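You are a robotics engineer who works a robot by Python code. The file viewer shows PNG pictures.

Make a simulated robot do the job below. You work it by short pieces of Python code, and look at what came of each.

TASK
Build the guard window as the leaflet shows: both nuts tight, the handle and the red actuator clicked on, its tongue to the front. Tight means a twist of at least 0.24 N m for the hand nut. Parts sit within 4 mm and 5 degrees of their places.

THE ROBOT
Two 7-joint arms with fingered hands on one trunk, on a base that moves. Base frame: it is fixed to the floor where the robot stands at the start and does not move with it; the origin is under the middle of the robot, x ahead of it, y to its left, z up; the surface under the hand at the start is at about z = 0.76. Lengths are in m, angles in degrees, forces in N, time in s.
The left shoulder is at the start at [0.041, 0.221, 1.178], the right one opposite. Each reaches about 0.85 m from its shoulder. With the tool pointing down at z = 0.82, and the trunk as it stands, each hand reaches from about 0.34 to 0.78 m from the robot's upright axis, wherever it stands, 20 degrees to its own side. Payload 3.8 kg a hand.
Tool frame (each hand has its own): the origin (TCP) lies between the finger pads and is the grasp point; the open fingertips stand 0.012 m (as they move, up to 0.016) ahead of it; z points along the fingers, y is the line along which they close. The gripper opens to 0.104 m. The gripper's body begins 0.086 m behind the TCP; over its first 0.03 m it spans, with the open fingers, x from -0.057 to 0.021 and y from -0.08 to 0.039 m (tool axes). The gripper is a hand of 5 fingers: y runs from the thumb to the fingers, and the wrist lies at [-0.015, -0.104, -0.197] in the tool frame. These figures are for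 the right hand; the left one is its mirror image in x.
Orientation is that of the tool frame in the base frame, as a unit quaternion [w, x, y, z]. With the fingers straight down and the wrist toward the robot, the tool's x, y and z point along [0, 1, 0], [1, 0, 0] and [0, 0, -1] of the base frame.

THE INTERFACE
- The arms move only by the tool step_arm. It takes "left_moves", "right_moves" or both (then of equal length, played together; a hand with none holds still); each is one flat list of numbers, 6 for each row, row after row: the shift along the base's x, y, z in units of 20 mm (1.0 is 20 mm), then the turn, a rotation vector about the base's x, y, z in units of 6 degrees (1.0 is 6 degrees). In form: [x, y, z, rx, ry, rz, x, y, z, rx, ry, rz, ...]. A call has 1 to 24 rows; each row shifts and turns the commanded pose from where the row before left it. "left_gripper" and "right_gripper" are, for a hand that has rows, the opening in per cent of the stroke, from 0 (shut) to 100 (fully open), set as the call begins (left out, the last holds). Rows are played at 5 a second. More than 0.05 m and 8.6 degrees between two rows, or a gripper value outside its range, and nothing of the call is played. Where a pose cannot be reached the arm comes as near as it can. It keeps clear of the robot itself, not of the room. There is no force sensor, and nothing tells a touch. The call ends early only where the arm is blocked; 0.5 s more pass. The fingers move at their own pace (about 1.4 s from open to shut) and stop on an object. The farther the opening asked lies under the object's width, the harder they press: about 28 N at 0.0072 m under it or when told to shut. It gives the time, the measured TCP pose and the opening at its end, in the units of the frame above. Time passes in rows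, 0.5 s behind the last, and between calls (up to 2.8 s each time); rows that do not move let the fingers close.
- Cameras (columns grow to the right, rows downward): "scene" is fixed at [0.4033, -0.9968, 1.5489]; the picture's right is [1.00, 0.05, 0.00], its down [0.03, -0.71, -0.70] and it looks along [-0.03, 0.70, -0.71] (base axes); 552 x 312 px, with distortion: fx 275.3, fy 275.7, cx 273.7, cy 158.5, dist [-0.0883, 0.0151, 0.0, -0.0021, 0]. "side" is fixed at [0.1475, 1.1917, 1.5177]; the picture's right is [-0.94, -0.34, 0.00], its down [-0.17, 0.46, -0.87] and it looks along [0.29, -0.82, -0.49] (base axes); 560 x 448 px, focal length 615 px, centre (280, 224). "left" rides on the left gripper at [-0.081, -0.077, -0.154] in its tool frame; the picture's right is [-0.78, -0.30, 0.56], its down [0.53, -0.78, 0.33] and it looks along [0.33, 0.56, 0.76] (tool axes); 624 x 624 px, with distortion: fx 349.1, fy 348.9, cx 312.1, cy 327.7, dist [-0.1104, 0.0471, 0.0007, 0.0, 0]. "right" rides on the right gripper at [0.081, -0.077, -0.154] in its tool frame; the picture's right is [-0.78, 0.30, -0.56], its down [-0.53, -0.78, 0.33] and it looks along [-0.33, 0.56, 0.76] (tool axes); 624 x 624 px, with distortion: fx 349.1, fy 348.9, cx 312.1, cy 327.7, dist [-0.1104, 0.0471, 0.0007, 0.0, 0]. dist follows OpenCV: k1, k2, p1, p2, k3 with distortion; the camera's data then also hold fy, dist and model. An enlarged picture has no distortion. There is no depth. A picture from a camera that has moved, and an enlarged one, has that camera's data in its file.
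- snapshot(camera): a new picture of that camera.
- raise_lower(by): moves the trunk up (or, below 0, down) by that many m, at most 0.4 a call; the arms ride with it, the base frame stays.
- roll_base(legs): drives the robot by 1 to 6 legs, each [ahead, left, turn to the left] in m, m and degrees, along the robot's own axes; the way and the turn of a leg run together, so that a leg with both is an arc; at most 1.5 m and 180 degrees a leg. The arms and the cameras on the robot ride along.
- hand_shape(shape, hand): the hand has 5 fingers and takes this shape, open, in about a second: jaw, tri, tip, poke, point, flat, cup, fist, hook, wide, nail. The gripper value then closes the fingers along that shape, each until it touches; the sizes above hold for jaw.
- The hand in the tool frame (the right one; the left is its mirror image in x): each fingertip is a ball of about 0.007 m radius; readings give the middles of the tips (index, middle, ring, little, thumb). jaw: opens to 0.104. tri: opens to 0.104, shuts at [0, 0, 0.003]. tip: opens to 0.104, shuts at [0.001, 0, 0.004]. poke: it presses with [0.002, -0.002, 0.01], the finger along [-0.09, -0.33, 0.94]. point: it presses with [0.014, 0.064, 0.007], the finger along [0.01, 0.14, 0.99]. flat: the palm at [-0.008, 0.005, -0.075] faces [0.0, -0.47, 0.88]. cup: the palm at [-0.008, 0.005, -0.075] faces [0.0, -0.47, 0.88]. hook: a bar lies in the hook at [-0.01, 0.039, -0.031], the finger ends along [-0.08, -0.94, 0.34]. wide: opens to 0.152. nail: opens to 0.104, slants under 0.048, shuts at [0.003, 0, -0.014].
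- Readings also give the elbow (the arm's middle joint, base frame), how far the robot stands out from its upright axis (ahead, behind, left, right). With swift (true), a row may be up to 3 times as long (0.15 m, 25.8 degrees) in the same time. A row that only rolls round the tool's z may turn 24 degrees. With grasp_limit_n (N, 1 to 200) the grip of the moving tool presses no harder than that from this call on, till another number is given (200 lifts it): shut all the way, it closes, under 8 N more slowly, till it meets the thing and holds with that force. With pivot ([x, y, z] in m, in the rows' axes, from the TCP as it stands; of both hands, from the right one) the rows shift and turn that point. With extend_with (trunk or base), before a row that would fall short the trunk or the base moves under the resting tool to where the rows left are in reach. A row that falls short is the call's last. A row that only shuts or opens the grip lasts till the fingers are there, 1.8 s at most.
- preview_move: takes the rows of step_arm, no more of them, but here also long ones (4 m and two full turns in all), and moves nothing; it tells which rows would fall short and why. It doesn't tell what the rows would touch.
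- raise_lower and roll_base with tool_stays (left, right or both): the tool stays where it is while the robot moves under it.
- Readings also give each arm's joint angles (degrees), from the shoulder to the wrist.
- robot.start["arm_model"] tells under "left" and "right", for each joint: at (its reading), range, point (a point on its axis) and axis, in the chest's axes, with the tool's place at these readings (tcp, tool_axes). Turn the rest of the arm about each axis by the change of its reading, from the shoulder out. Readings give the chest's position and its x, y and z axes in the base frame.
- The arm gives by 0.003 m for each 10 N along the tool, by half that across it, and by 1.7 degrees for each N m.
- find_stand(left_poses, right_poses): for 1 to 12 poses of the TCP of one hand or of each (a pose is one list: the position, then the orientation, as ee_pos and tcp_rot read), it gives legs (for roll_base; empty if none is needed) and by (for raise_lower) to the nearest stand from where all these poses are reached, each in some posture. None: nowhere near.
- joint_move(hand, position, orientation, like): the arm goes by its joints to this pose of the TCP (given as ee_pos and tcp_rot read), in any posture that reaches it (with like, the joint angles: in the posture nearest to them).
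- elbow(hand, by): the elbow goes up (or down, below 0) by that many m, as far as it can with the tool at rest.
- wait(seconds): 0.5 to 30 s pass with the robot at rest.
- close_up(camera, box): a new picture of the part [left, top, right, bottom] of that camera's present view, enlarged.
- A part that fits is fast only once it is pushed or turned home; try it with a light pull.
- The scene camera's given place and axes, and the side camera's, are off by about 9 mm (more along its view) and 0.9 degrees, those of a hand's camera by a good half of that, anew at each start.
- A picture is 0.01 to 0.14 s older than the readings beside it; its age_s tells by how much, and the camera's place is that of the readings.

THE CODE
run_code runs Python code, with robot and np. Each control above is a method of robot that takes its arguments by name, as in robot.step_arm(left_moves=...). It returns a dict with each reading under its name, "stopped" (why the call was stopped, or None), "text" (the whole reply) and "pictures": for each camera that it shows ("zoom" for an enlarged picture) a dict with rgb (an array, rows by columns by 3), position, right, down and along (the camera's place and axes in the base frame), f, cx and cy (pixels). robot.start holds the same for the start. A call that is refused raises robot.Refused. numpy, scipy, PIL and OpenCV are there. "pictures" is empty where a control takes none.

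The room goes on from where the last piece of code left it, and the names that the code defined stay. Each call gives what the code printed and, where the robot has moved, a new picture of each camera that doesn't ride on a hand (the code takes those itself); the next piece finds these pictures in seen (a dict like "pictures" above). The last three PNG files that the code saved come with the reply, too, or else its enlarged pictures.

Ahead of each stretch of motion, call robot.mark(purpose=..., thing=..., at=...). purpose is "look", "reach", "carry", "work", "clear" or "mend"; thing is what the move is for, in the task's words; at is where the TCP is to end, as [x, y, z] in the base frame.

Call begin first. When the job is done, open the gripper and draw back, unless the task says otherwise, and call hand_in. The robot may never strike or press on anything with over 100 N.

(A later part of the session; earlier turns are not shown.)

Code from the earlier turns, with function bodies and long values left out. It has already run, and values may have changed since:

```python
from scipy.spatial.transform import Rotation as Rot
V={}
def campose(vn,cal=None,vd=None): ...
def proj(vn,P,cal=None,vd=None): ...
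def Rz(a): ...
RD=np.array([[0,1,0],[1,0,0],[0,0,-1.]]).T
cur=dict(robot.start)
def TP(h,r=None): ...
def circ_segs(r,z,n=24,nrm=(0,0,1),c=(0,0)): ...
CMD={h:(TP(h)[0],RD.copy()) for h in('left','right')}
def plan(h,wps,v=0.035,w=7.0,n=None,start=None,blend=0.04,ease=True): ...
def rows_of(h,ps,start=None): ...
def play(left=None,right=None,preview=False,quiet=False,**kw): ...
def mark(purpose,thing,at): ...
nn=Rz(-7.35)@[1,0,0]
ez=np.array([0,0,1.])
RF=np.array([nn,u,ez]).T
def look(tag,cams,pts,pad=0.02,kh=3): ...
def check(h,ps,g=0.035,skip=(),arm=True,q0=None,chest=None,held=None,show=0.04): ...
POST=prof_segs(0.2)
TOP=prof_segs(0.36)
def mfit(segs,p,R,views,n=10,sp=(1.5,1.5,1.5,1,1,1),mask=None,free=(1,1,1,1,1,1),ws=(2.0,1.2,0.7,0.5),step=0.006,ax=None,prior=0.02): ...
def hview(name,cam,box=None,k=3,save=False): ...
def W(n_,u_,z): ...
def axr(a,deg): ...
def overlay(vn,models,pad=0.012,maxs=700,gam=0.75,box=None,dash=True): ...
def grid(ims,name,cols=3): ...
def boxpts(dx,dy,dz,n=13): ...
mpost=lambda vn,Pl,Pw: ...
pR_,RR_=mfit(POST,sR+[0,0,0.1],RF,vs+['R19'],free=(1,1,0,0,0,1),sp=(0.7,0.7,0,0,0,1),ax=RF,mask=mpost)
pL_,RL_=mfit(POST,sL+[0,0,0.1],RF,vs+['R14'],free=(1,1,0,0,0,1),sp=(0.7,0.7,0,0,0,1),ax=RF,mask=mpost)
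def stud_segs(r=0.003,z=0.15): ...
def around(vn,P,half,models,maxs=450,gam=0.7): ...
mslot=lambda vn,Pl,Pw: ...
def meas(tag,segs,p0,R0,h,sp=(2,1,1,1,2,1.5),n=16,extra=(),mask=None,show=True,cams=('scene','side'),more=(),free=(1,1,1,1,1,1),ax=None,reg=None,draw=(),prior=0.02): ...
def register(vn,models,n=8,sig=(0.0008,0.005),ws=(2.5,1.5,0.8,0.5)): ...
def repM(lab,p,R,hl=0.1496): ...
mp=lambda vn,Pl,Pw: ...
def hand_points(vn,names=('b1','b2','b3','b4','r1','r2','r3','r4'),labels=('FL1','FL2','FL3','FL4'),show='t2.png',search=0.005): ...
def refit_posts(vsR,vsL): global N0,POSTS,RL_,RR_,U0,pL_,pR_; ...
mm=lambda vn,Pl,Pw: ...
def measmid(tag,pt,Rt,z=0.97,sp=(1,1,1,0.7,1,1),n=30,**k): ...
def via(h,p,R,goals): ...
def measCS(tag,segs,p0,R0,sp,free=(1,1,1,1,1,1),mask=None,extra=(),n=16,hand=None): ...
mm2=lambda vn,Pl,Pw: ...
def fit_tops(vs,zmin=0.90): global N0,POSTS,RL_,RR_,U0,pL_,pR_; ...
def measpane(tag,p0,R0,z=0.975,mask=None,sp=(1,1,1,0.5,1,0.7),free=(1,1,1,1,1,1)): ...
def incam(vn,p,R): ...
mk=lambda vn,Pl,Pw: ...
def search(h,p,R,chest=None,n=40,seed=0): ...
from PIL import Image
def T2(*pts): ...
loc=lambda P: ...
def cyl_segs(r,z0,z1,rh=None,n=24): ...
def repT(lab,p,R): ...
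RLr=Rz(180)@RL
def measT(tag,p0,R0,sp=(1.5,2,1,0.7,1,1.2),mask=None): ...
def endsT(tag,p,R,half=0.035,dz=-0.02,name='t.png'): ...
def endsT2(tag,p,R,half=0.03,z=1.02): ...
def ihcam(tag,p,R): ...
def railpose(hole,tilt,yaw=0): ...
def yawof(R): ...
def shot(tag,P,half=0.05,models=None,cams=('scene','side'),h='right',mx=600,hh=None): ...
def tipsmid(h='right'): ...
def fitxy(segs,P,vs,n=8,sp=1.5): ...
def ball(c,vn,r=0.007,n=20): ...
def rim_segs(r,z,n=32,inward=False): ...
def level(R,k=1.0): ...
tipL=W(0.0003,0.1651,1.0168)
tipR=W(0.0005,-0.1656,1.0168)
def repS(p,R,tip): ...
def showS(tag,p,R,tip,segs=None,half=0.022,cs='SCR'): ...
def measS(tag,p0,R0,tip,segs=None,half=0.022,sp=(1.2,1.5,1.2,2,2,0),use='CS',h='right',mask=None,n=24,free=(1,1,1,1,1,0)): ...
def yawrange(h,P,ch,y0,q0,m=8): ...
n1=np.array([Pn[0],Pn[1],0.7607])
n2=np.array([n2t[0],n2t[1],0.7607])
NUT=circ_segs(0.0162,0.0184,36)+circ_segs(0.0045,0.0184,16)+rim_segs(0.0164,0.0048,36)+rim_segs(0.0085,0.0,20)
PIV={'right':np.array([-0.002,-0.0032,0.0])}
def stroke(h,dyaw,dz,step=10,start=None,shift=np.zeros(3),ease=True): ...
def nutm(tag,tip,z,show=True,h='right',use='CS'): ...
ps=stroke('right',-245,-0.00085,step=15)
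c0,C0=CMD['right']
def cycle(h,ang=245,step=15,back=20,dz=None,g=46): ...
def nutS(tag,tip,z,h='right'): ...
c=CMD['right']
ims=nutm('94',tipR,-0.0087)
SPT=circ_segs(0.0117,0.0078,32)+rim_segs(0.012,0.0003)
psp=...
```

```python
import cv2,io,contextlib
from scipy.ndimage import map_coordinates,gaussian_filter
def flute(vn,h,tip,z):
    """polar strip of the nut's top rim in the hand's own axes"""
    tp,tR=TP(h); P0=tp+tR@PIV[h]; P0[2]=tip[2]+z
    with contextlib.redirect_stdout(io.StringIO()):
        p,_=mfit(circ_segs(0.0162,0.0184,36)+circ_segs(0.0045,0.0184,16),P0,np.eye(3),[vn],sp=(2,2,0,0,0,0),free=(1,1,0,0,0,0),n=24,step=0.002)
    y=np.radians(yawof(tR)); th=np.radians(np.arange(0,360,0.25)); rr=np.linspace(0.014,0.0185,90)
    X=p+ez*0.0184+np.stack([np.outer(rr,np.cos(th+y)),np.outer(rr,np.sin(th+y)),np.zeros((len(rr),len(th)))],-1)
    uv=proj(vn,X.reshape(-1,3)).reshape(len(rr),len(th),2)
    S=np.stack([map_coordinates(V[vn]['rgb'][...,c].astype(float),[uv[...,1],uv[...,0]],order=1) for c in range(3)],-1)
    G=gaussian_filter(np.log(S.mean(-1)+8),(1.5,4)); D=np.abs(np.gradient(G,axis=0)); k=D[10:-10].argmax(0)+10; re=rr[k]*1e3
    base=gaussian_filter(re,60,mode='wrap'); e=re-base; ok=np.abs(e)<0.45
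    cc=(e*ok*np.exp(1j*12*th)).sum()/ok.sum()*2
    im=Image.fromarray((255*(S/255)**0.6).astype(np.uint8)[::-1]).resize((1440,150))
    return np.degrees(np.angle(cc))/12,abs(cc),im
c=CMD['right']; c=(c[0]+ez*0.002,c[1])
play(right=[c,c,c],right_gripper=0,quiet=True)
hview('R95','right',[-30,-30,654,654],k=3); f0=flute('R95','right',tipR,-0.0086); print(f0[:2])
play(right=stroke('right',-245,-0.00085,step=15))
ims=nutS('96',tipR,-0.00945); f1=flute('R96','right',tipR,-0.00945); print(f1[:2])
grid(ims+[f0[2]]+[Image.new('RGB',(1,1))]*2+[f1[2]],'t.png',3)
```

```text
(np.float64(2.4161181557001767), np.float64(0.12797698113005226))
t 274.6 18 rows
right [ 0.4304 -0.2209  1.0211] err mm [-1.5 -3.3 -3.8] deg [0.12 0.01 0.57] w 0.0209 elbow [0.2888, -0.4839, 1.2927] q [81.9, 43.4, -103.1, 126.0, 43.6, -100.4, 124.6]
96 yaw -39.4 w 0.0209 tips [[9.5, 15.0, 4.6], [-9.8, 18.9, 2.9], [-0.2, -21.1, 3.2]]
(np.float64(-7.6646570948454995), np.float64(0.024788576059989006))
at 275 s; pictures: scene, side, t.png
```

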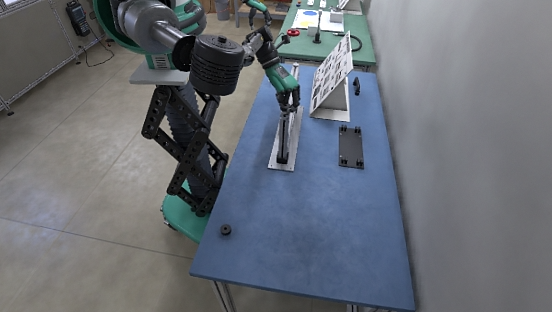

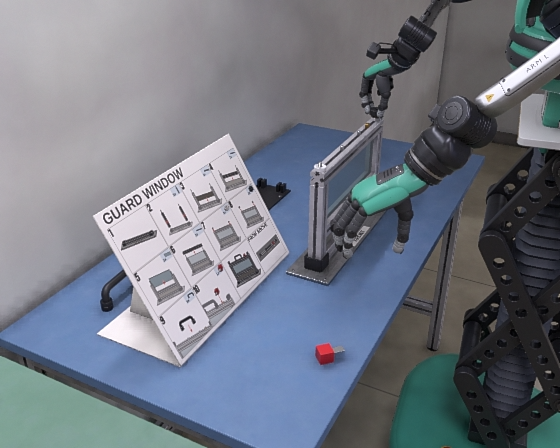

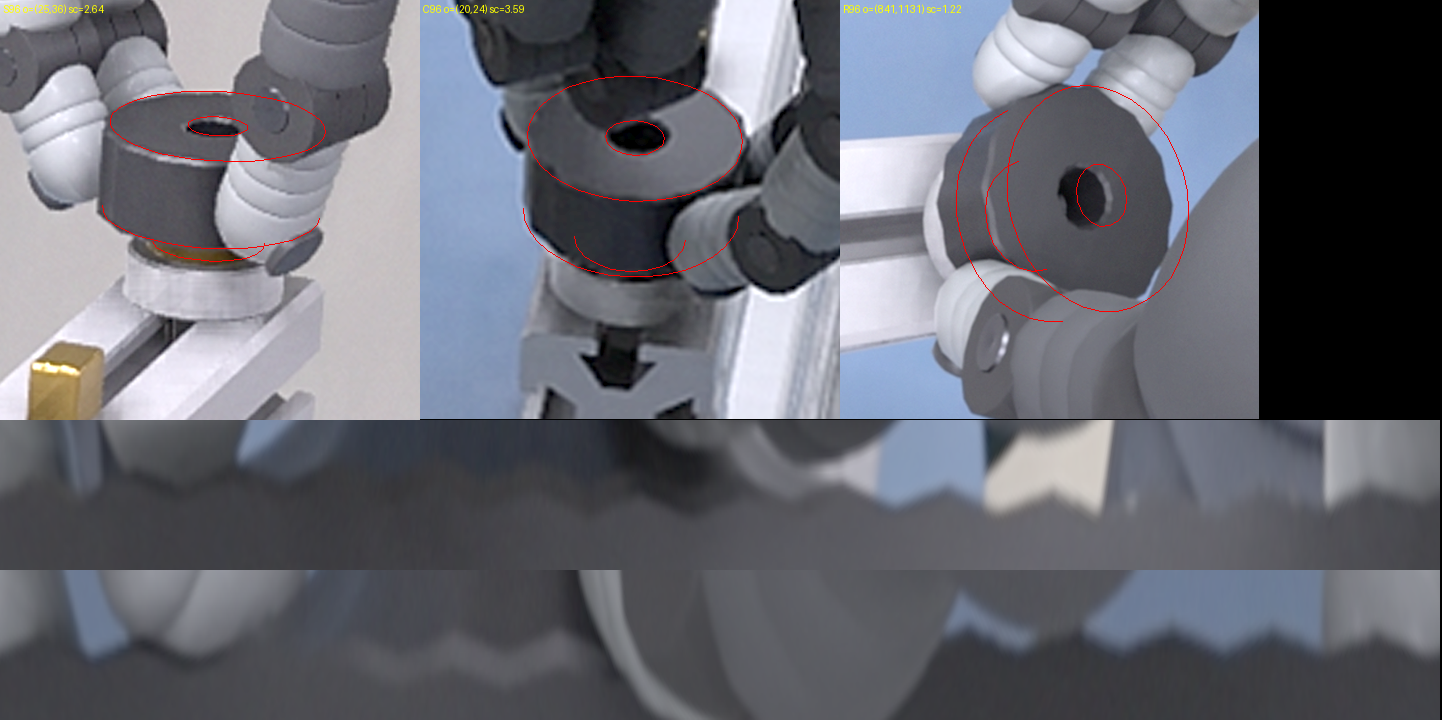

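```python
def flute(vn,h,tip,z,sec=None):
    tp,tR=TP(h); P0=tp+tR@PIV[h]; P0[2]=tip[2]+z
    with contextlib.redirect_stdout(io.StringIO()):
        p,_=mfit(circ_segs(0.0162,0.0184,36)+circ_segs(0.0045,0.0184,16),P0,np.eye(3),[vn],sp=(2,2,0,0,0,0),free=(1,1,0,0,0,0),n=24,step=0.002)
    y=np.radians(yawof(tR)); th=np.radians(np.arange(0,360,0.25)); rr=np.linspace(0.014,0.0185,90)
    X=p+ez*0.0184+np.stack([np.outer(rr,np.cos(th+y)),np.outer(rr,np.sin(th+y)),np.zeros((len(rr),len(th)))],-1)
    uv=proj(vn,X.reshape(-1,3)).reshape(len(rr),len(th),2)
    S=np.stack([map_coordinates(V[vn]['rgb'][...,c].astype(float),[uv[...,1],uv[...,0]],order=1) for c in range(3)],-1)
    G=gaussian_filter(np.log(S+8),(1.5,3,0)); D=np.abs(np.gradient(G,axis=0)).sum(-1); k=D[15:-10].argmax(0)+15; re=rr[k]*1e3
    sec=sec or ((245,355) if h=='right' else (5,115)); m=(th>=np.radians(sec[0]))&(th<=np.radians(sec[1])); t=th[m]; tc=t-t.mean()
    A=np.stack([t*0+1,tc,tc**2,np.cos(14*t),np.sin(14*t)],1); w=np.ones(m.sum())
    for it in range(8):
        x=np.linalg.lstsq(A*w[:,None],re[m]*w,rcond=None)[0]; e=re[m]-A@x; w=1/np.sqrt(1+(e/0.12)**2)
    im=Image.fromarray((255*(S/255)**0.6).astype(np.uint8)[::-1]).resize((1440,110))
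    return round(np.degrees(np.arctan2(x[4],x[3]))/14,1),round(np.hypot(x[3],x[4]),2),im
def fl(tag,h,tip,z):
    hn=h[0].upper()+tag; hview(hn,h,[-30,-30,654,654],k=3); f=flute(hn,h,tip,z); tp,tR=TP(h)
    print(tag,'yaw %.1f'%yawof(tR),'lag %.2f'%np.degrees(Rot.from_matrix(tR@CMD[h][1].T).as_rotvec())[2],'flute',f[:2],'w',cur[h+'_gripper_width'],'tips',(np.array(cur[h+'_fingertips'])[[0,1,4]]*1e3).round(1).tolist())
    return f[2]
c=CMD['right']; play(right=[c,c]+stroke('right',245,0.0015,step=20),right_gripper=46,quiet=True)
ims=nutm('97',tipR,-0.0095)
c=CMD['right']; play(right=[c,c,c]+stroke('right',-60,-0.0002,step=12),right_gripper=0,quiet=True)
st=[fl('98','right',tipR,-0.0097)]
grid(ims+st,'t.png',3)
```

```text
97 yaw -154.8 nut - tip [-0.2  0.8 -9.4] w 0.0484 tips [[9.0, 30.9, 3.6], [-8.4, 31.6, 3.9], [-0.1, -31.9, 2.8]]
98 yaw 145.3 lag 0.28 flute (np.float64(2.1), np.float64(0.27)) w 0.0216 tips [[8.6, 14.3, 3.3], [-8.5, 19.0, 2.5], [-1.1, -22.2, 3.0]]
at 283 s; pictures: scene, side, t.png
```

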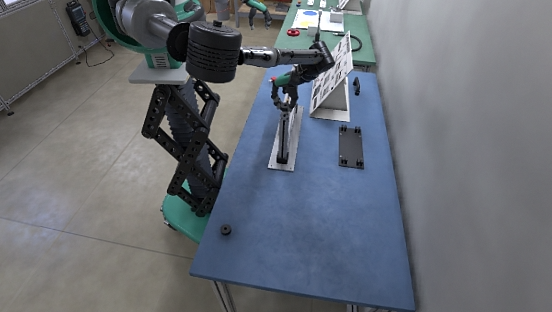

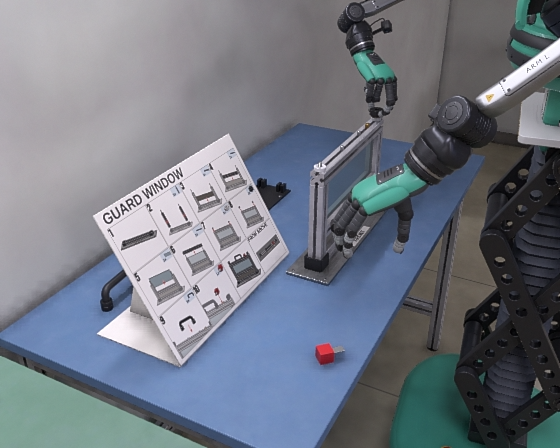

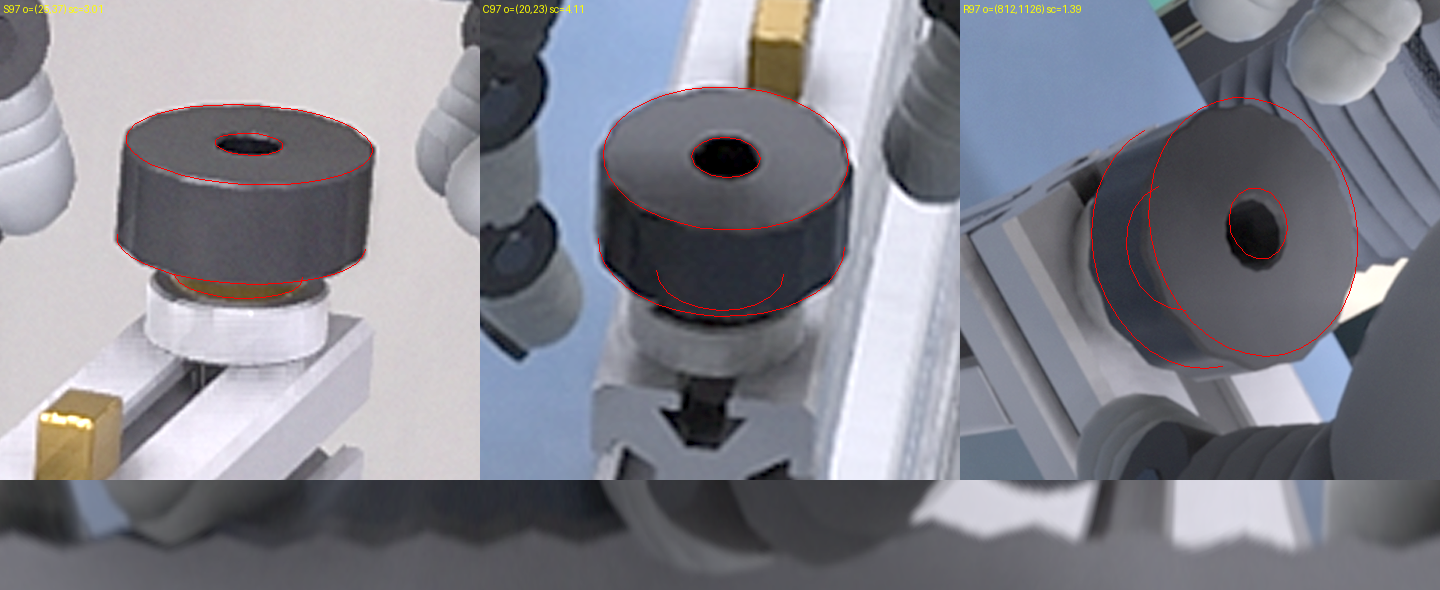

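```python
print('97',flute('R97','right',tipR,-0.0094)[:2])
play(right=stroke('right',-35,-0.0001,step=12),quiet=True); st.append(fl('99','right',tipR,-0.0098))
ims=nutS('99s',tipR,-0.0098)
grid(ims+[Image.new('RGB',(1,1))]*0,'t.png',3); grid(st,'f.png',1)
```

```text
97 (np.float64(3.8), np.float64(0.28))
99 yaw 110.5 lag 0.51 flute (np.float64(8.9), np.float64(0.24)) w 0.0208 tips [[9.0, 12.7, 2.9], [-8.5, 19.0, 2.5], [-2.1, -21.7, 1.5]]
99s yaw 110.5 w 0.0208 tips [[9.0, 12.7, 2.9], [-8.5, 19.0, 2.5], [-2.1, -21.7, 1.5]]
at 284 s; pictures: scene, side, t.png, f.png
```

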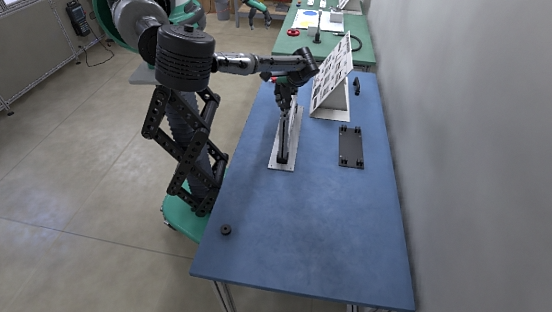

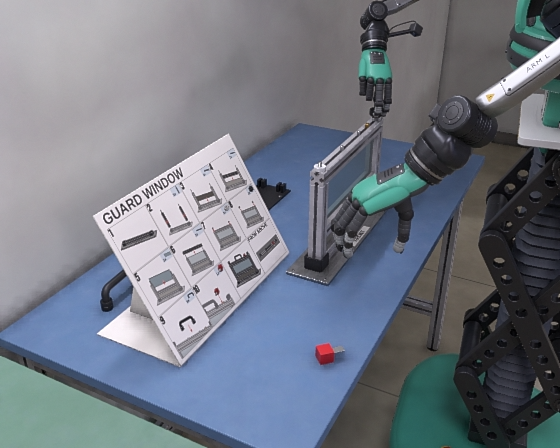

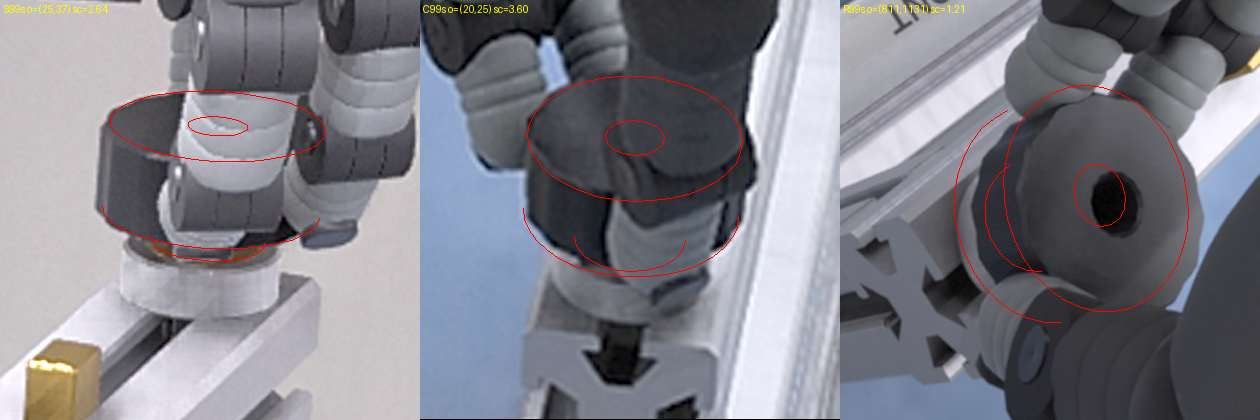

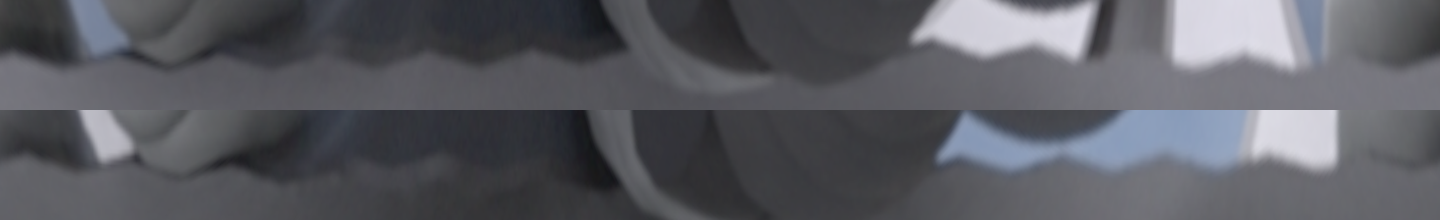

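```python
play(right=stroke('right',-35,0,step=10),quiet=True); st.append(fl('100','right',tipR,-0.0099))
ims=nutS('100s',tipR,-0.0099)
grid(ims,'t.png',3); grid(st,'f.png',1)
```

```text
100 yaw 75.5 lag 0.52 flute (np.float64(-5.0), np.float64(0.38)) w 0.0129 tips [[7.4, 5.7, 2.3], [-9.4, 6.4, -0.4], [6.9, 1.6, -5.3]]
100s yaw 75.5 w 0.0129 tips [[7.4, 5.7, 2.3], [-9.4, 6.4, -0.4], [6.9, 1.6, -5.3]]
at 286 s; pictures: scene, side, t.png, f.png
```

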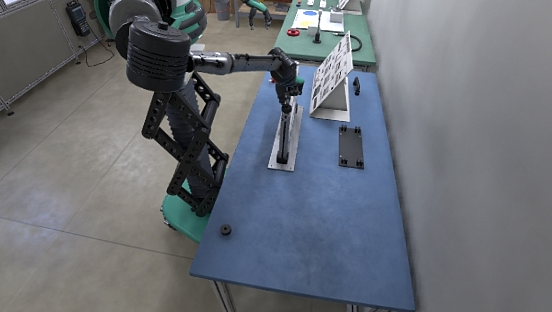

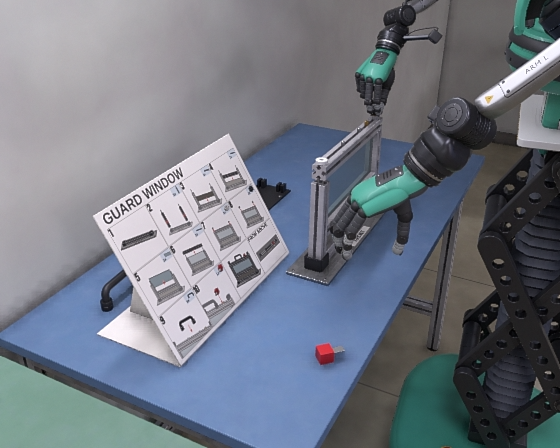

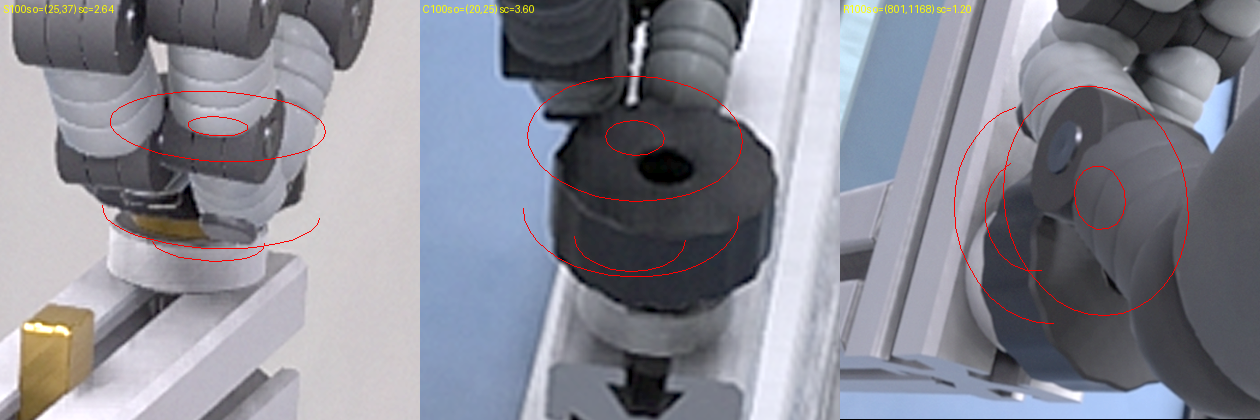

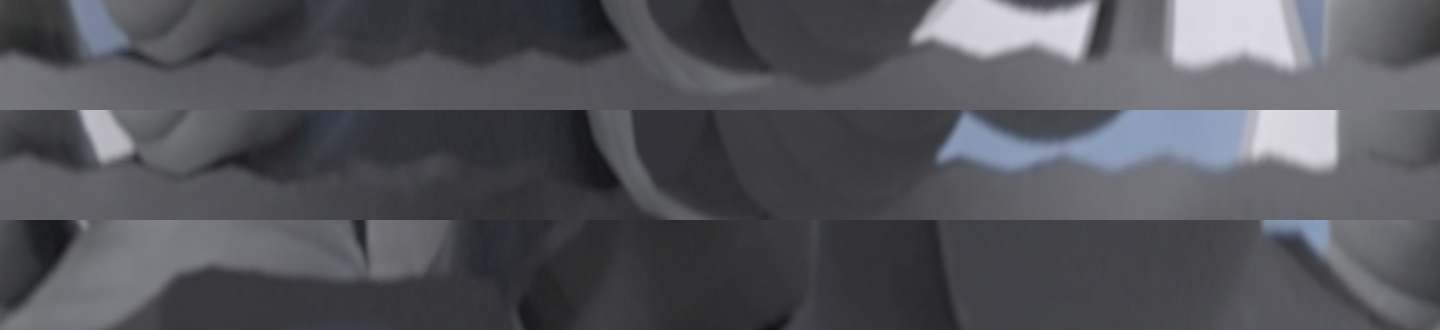

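```python
vs=look('101',('scene','side'),[W(0,0.2,0.76),W(0,-0.2,0.76),W(0,0.2,1.06),W(0,-0.2,1.06)],0.02)
p,R=mfit(TOP,W(0.002,-0.008,0.990),axr(nn,2)@RLr,vs,sp=(2,2.5,2,0.8,1,0.6),n=60,ax=RF); repT('CS ',p,R)
ms=[(TOP,p,R),(POST+stud_segs(0.003,0.148),pL_,RL_),(POST+stud_segs(0.003,0.148),pR_,RR_)]
grid([overlay('S101',ms,box=[0,0]+list(V['S101']['rgb'].shape[1::-1]),maxs=1000),around('S101',tipL-ez*0.02,0.045,ms,maxs=600),overlay('C101',ms,box=[0,0]+list(V['C101']['rgb'].shape[1::-1]),maxs=1000)],'t.png',3)
print(cur['right_fingertips'])
```

```text
scores [(696, np.float64(0.0)), (695, np.float64(2.7)), (694, np.float64(2.7)), (694, np.float64(2.7)), (694, np.float64(2.7)), (679, np.float64(2.6))]
{'C101': (76, 0.33), 'S101': (716, 0.25)}
CS  centre [  2.7  -7.4 989.6] rot [1.83 2.46 1.08] | holes bottom: R [   5.1 -171.8  969.3] L [ -1. 158. 980.]
[[0.0074, 0.0057, 0.0023], [-0.0094, 0.0064, -0.0004], [-0.025, -0.0042, -0.066], [-0.0371, -0.006, -0.0708], [0.0069, 0.0016, -0.0053]]
at 286 s; pictures: t.png
```

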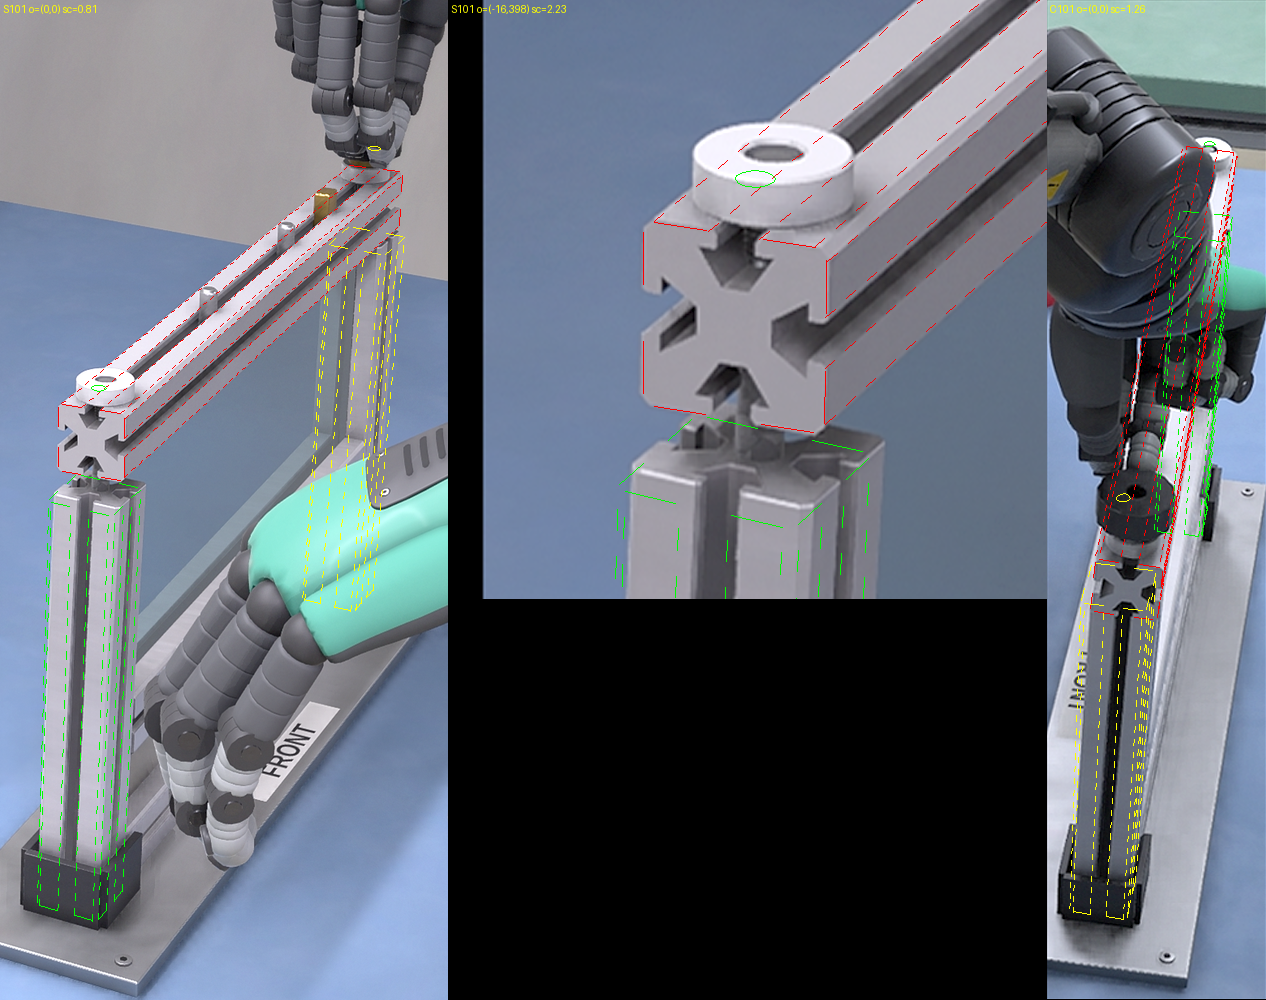

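```python
c0,C0=CMD['right']
mark('mend','hand nut',TP('right')[0]+ez*0.01)
play(right=[(c0+ez*z,C0) for z in (0.001,0.003,0.005,0.006,0.006)],right_gripper=55)
vs=look('102',('scene','side'),[W(0,0.2,0.76),W(0,-0.2,0.76),W(0,0.2,1.06),W(0,-0.2,1.06)],0.02)
p,R=mfit(TOP,W(0.0,-0.001,0.985),axr(nn,0.3)@RLr,vs,sp=(1.5,2,1.5,0.6,1,0.5),n=50,ax=RF); repT('CS ',p,R)
ms=[(TOP,p,R),(POST+stud_segs(0.003,0.148),pL_,RL_),(POST+stud_segs(0.003,0.148),pR_,RR_)]
grid([overlay('S102',ms,box=[0,0]+list(V['S102']['rgb'].shape[1::-1]),maxs=1000),around('S102',tipL-ez*0.02,0.045,ms,maxs=600),overlay('C102',ms,box=[0,0]+list(V['C102']['rgb'].shape[1::-1]),maxs=1000)],'t.png',3)
print(cur['right_fingertips'])
```

```text
t 287.3 5 rows
right [ 0.4239 -0.2187  1.0293] err mm [-0.6 -2.3 -2.8] deg [-0.01 -0.28  0.41] w 0.0575 elbow [0.2026, -0.5537, 1.3401] q [100.1, 65.0, -119.4, 118.9, 103.8, -36.4, -34.6]
scores [(704, np.float64(0.0)), (702, np.float64(0.0)), (702, np.float64(0.0)), (702, np.float64(0.0)), (693, np.float64(3.1)), (693, np.float64(2.6))]
{'C102': (66, 0.48), 'S102': (723, 0.22)}
CS  centre [ -0.3   1.6 984.7] rot [0.03 1.06 0.19] | holes bottom: R [   0.1 -163.4  969.6] L [ -1.2 166.6 969.8]
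[[0.0084, 0.0365, 0.004], [-0.0091, 0.0355, 0.0043], [-0.0256, -0.0062, -0.0559], [-0.0372, -0.008, -0.0629], [-0.0002, -0.0374, 0.0034]]
at 287 s; pictures: scene, side, t.png
```

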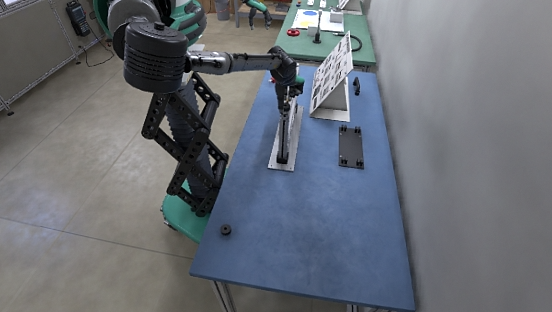

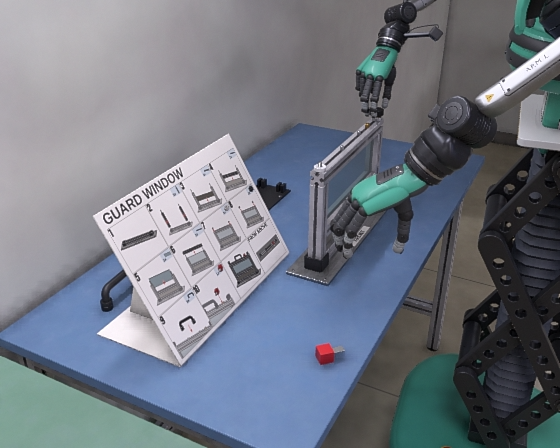

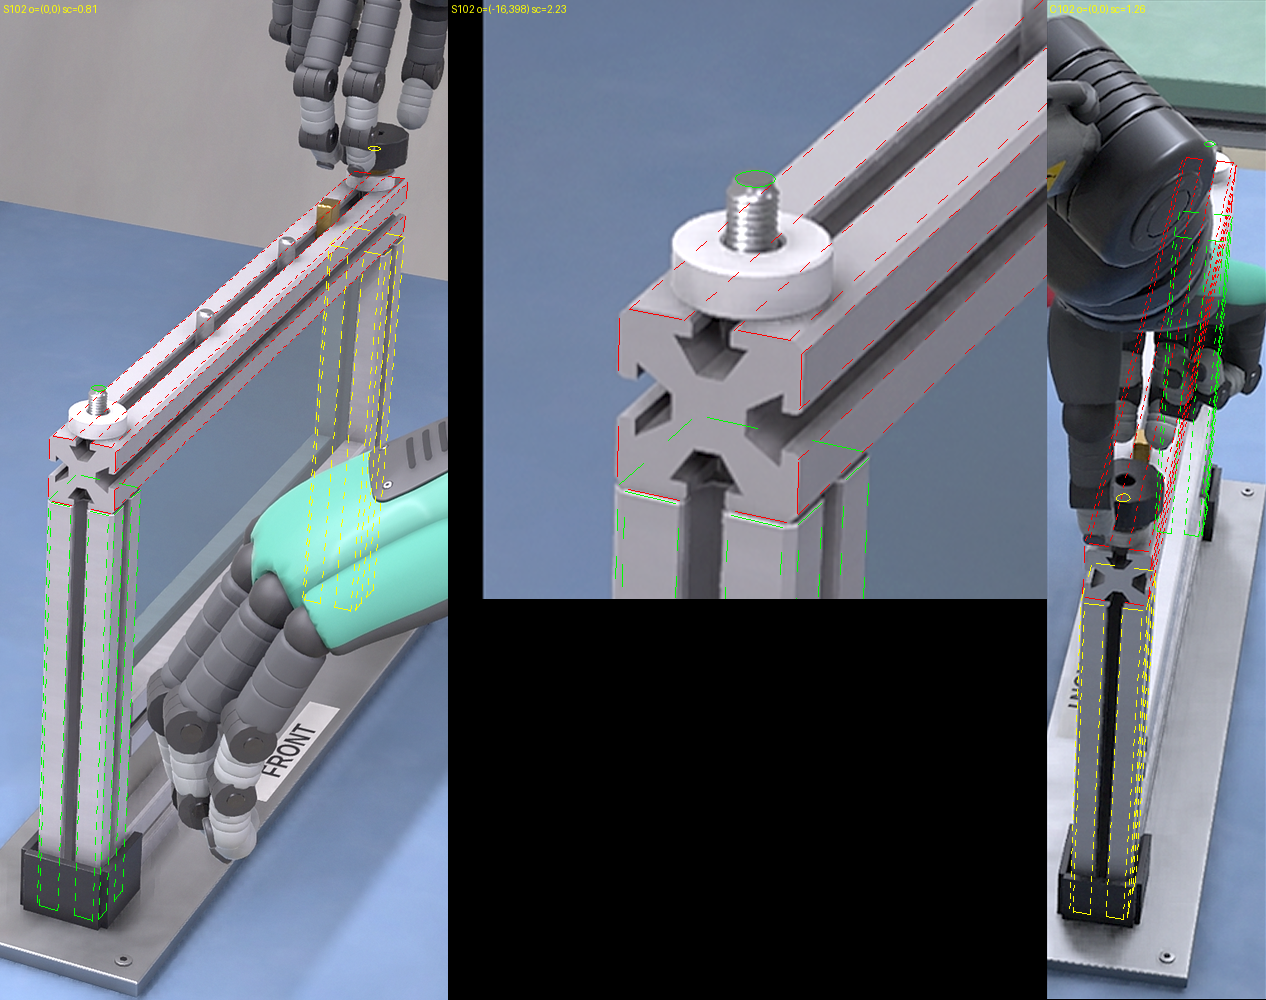

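```python
st=[st[0],st[1],fl('102','right',tipR,-0.0099)]
ims=nutm('103',tipR,-0.0099)
grid(ims,'t.png',3); grid(st,'f.png',1)
```

```text
102 yaw 75.4 lag 0.41 flute (np.float64(-6.2), np.float64(0.27)) w 0.0575 tips [[8.4, 36.5, 4.0], [-9.1, 35.5, 4.3], [-0.2, -37.4, 3.4]]
103 yaw 75.4 nut - tip [-0.   0.9 -9.6] w 0.0575 tips [[8.4, 36.5, 4.0], [-9.1, 35.5, 4.3], [-0.2, -37.4, 3.4]]
at 287 s; pictures: t.png, f.png
```

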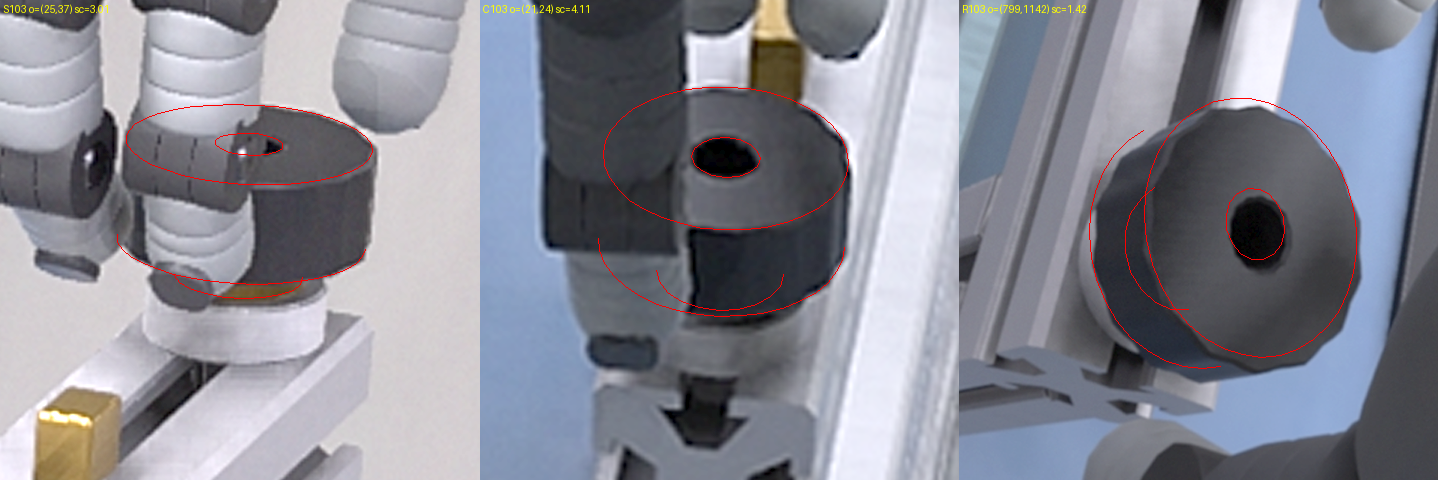

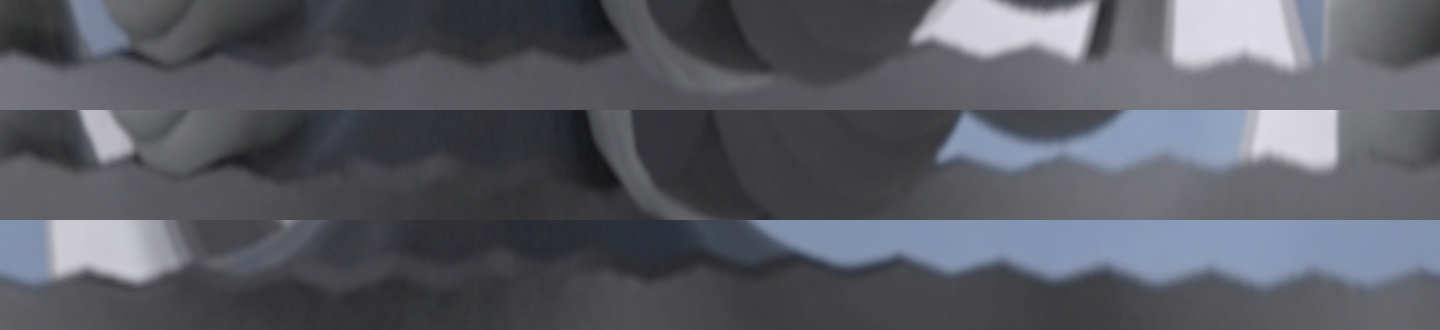

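```python
c0,C0=CMD['right']; Rn=Rz(70)@RD
vb=look('104',('scene',),[n2],0.04); n2=fitxy(NUT,n2,['C104']); print(n2)
mark('reach','hand nut',np.array([n2[0],n2[1],0.775]))
tgt=n2-Rn@np.array([-0.001,-0.001,0]); tgt[2]=0.7748
off=np.array([0.001,0.003,0.0015])
ps=plan('right',[(c0+ez*0.045,C0,0.03),(np.array([0.33,-0.42,1.03]),Rn,0.1),(tgt+off+ez*0.1,Rn,0.06),(tgt+off+ez*0.035,Rn)],v=0.04)
check('right',ps,g=0.057,show=0.05)
play(right=ps+[ps[-1]],right_gripper=50)
vs=shot('105',n2+ez*0.02,models=[(NUT,n2,np.eye(3))],half=0.05)
tp,tR=TP('right'); nh=fitxy(NUT,n2,['R105']); print('by hand cam',nh,(tR.T@(nh-tp)*1e3).round(1),'by scene',(tR.T@(n2-tp)*1e3).round(1))
```

```text
scores [(42, np.float64(0.0)), (42, np.float64(0.0)), (42, np.float64(0.0)), (42, np.float64(0.0)), (42, np.float64(0.0)), (42, np.float64(0.0))]
{'C104': (66, 0.19)}
[ 0.2533 -0.5408  0.7607]
clear: {'table': (39, 14, 'hand0'), 'top': (32, 0, 'hand0'), 'studR': (34, 2, 'hand6')} | q_end [  84.   88. -147.   86.  164.  -38. -134.] min margin 0 err 5.3
t 291.1 16 rows
right [ 0.2538 -0.5392  0.8082] err mm [ 0.1 -2.7 -3.1] deg [-0.17 -0.32  0.66] w 0.0515 elbow [0.0838, -0.5897, 1.2927] q [52.2, 86.7, -114.9, 83.1, 165.0, -40.1, -136.3]
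scores [(62, np.float64(0.0)), (61, np.float64(0.0)), (61, np.float64(0.1)), (61, np.float64(0.1)), (56, np.float64(0.4)), (15, np.float64(3.1))]
{'R105': (63, 0.14)}
by hand cam [ 0.2559 -0.5394  0.7607] [-1.7  0.5 47.5] by scene [ 0.3 -1.6 47.5]
at 291 s; pictures: scene, side, t.png
```

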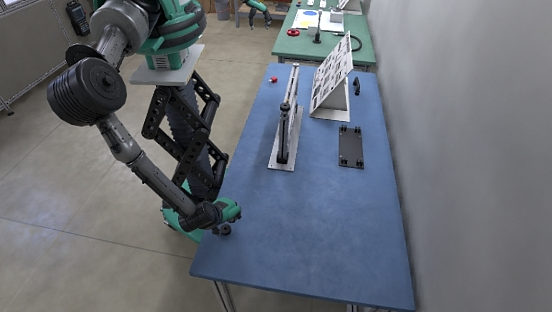

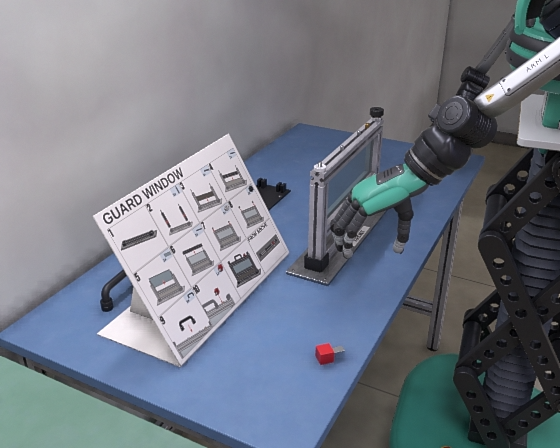

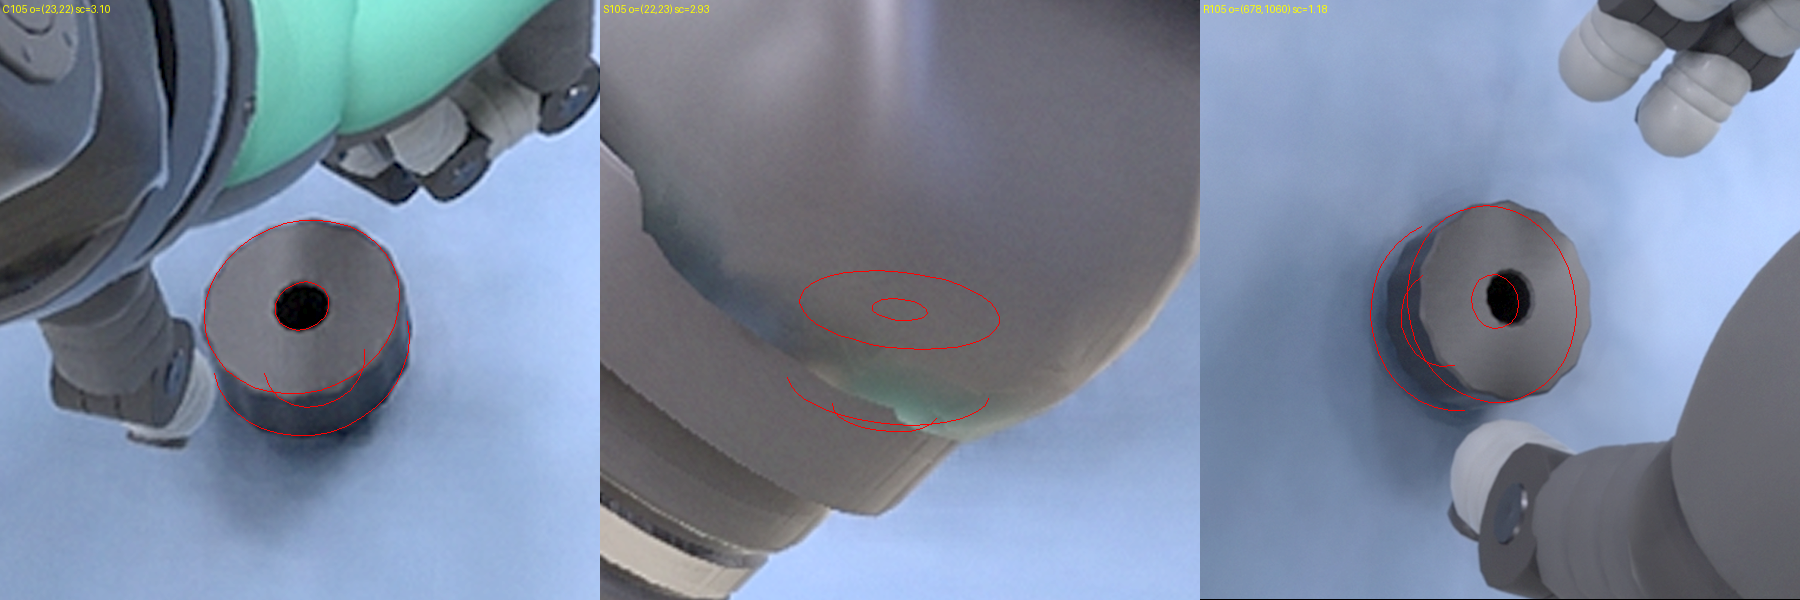

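```python
for vn,P in (('R80',n1),('R81',n1),('R105',n2)):
    with contextlib.redirect_stdout(io.StringIO()):
        q_,_=mfit(circ_segs(0.0162,0.0184,36)+circ_segs(0.0045,0.0184,16),P+[0.001,0,0],np.eye(3),[vn],sp=(1.5,1.5,2,0,0,0),free=(1,1,1,0,0,0),n=30,step=0.001)
    print(vn,((q_-P)*1e3).round(1))
tp,tR=TP('right'); f=np.array(cur['right_fingertips'])
grid([around('C105',tp+tR@f[4],0.04,[ball(tp+tR@f[4],'C105')],maxs=700),around('C81',n1+ez*0.01,0.05,[(NUT,n1,np.eye(3))],maxs=700)],'t.png',2)
```

```text
R80 [-1.5  0.1  4.8]
R81 [-1.8  0.2  2.5]
R105 [-0.3 -0.1  4.9]
at 291 s; pictures: t.png
```

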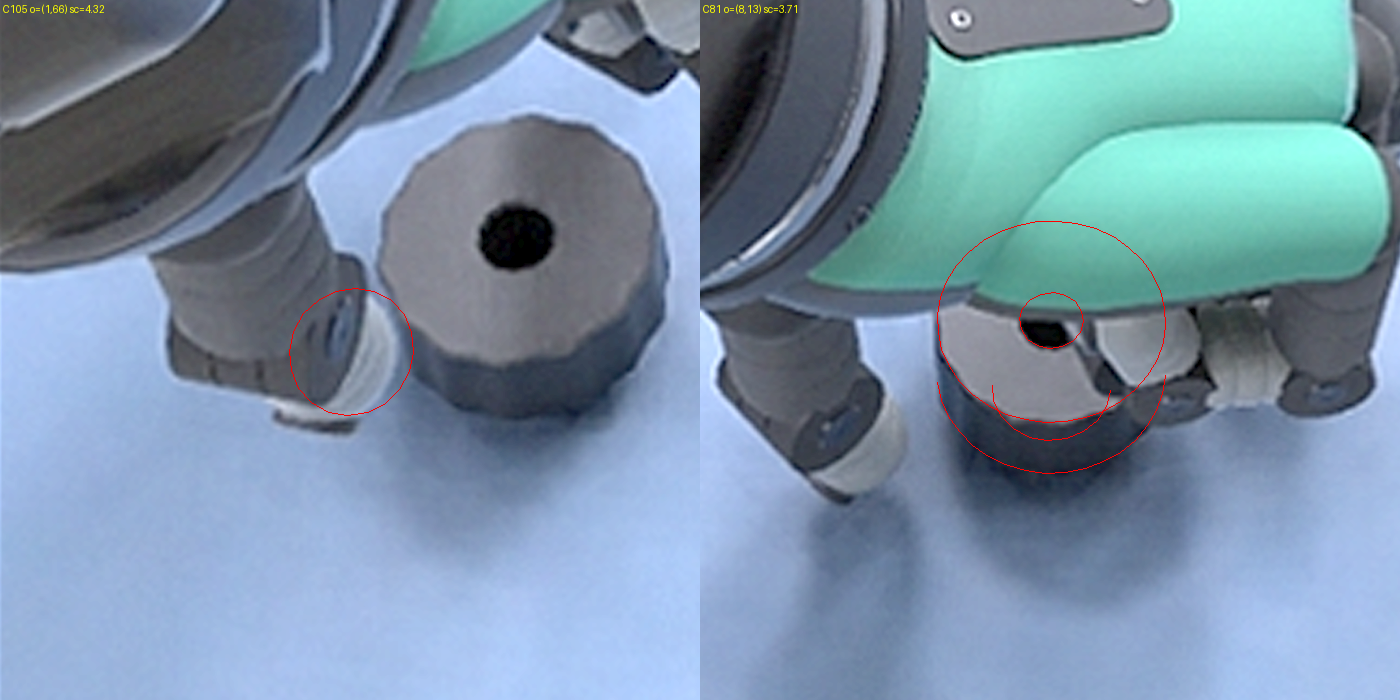

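```python
c0,C0=CMD['right']; tp,tR=TP('right'); Rn=Rz(60)@RD
tgt=n2+np.array([0.0008,0,0])-Rn@np.array([-0.001,-0.0015,0]); tgt[2]=0.7752
g=c0+(tgt-tp)
ps=plan('right',[(g,Rn)],v=0.011); ps+=[ps[-1]]
play(right=ps)
vs=shot('106',n2+ez*0.012,models=[(NUT,n2,np.eye(3))],half=0.045)
```

```text
t 292.8 6 rows
right [ 0.252  -0.5398  0.7749] err mm [-1.8 -3.6 -3.4] deg [-0.17 -0.19  0.82] w 0.0515 elbow [0.0706, -0.5871, 1.2633] q [-5.6, 81.6, -55.8, 79.2, 164.8, -36.0, -132.8]
at 293 s; pictures: scene, side, t.png
```

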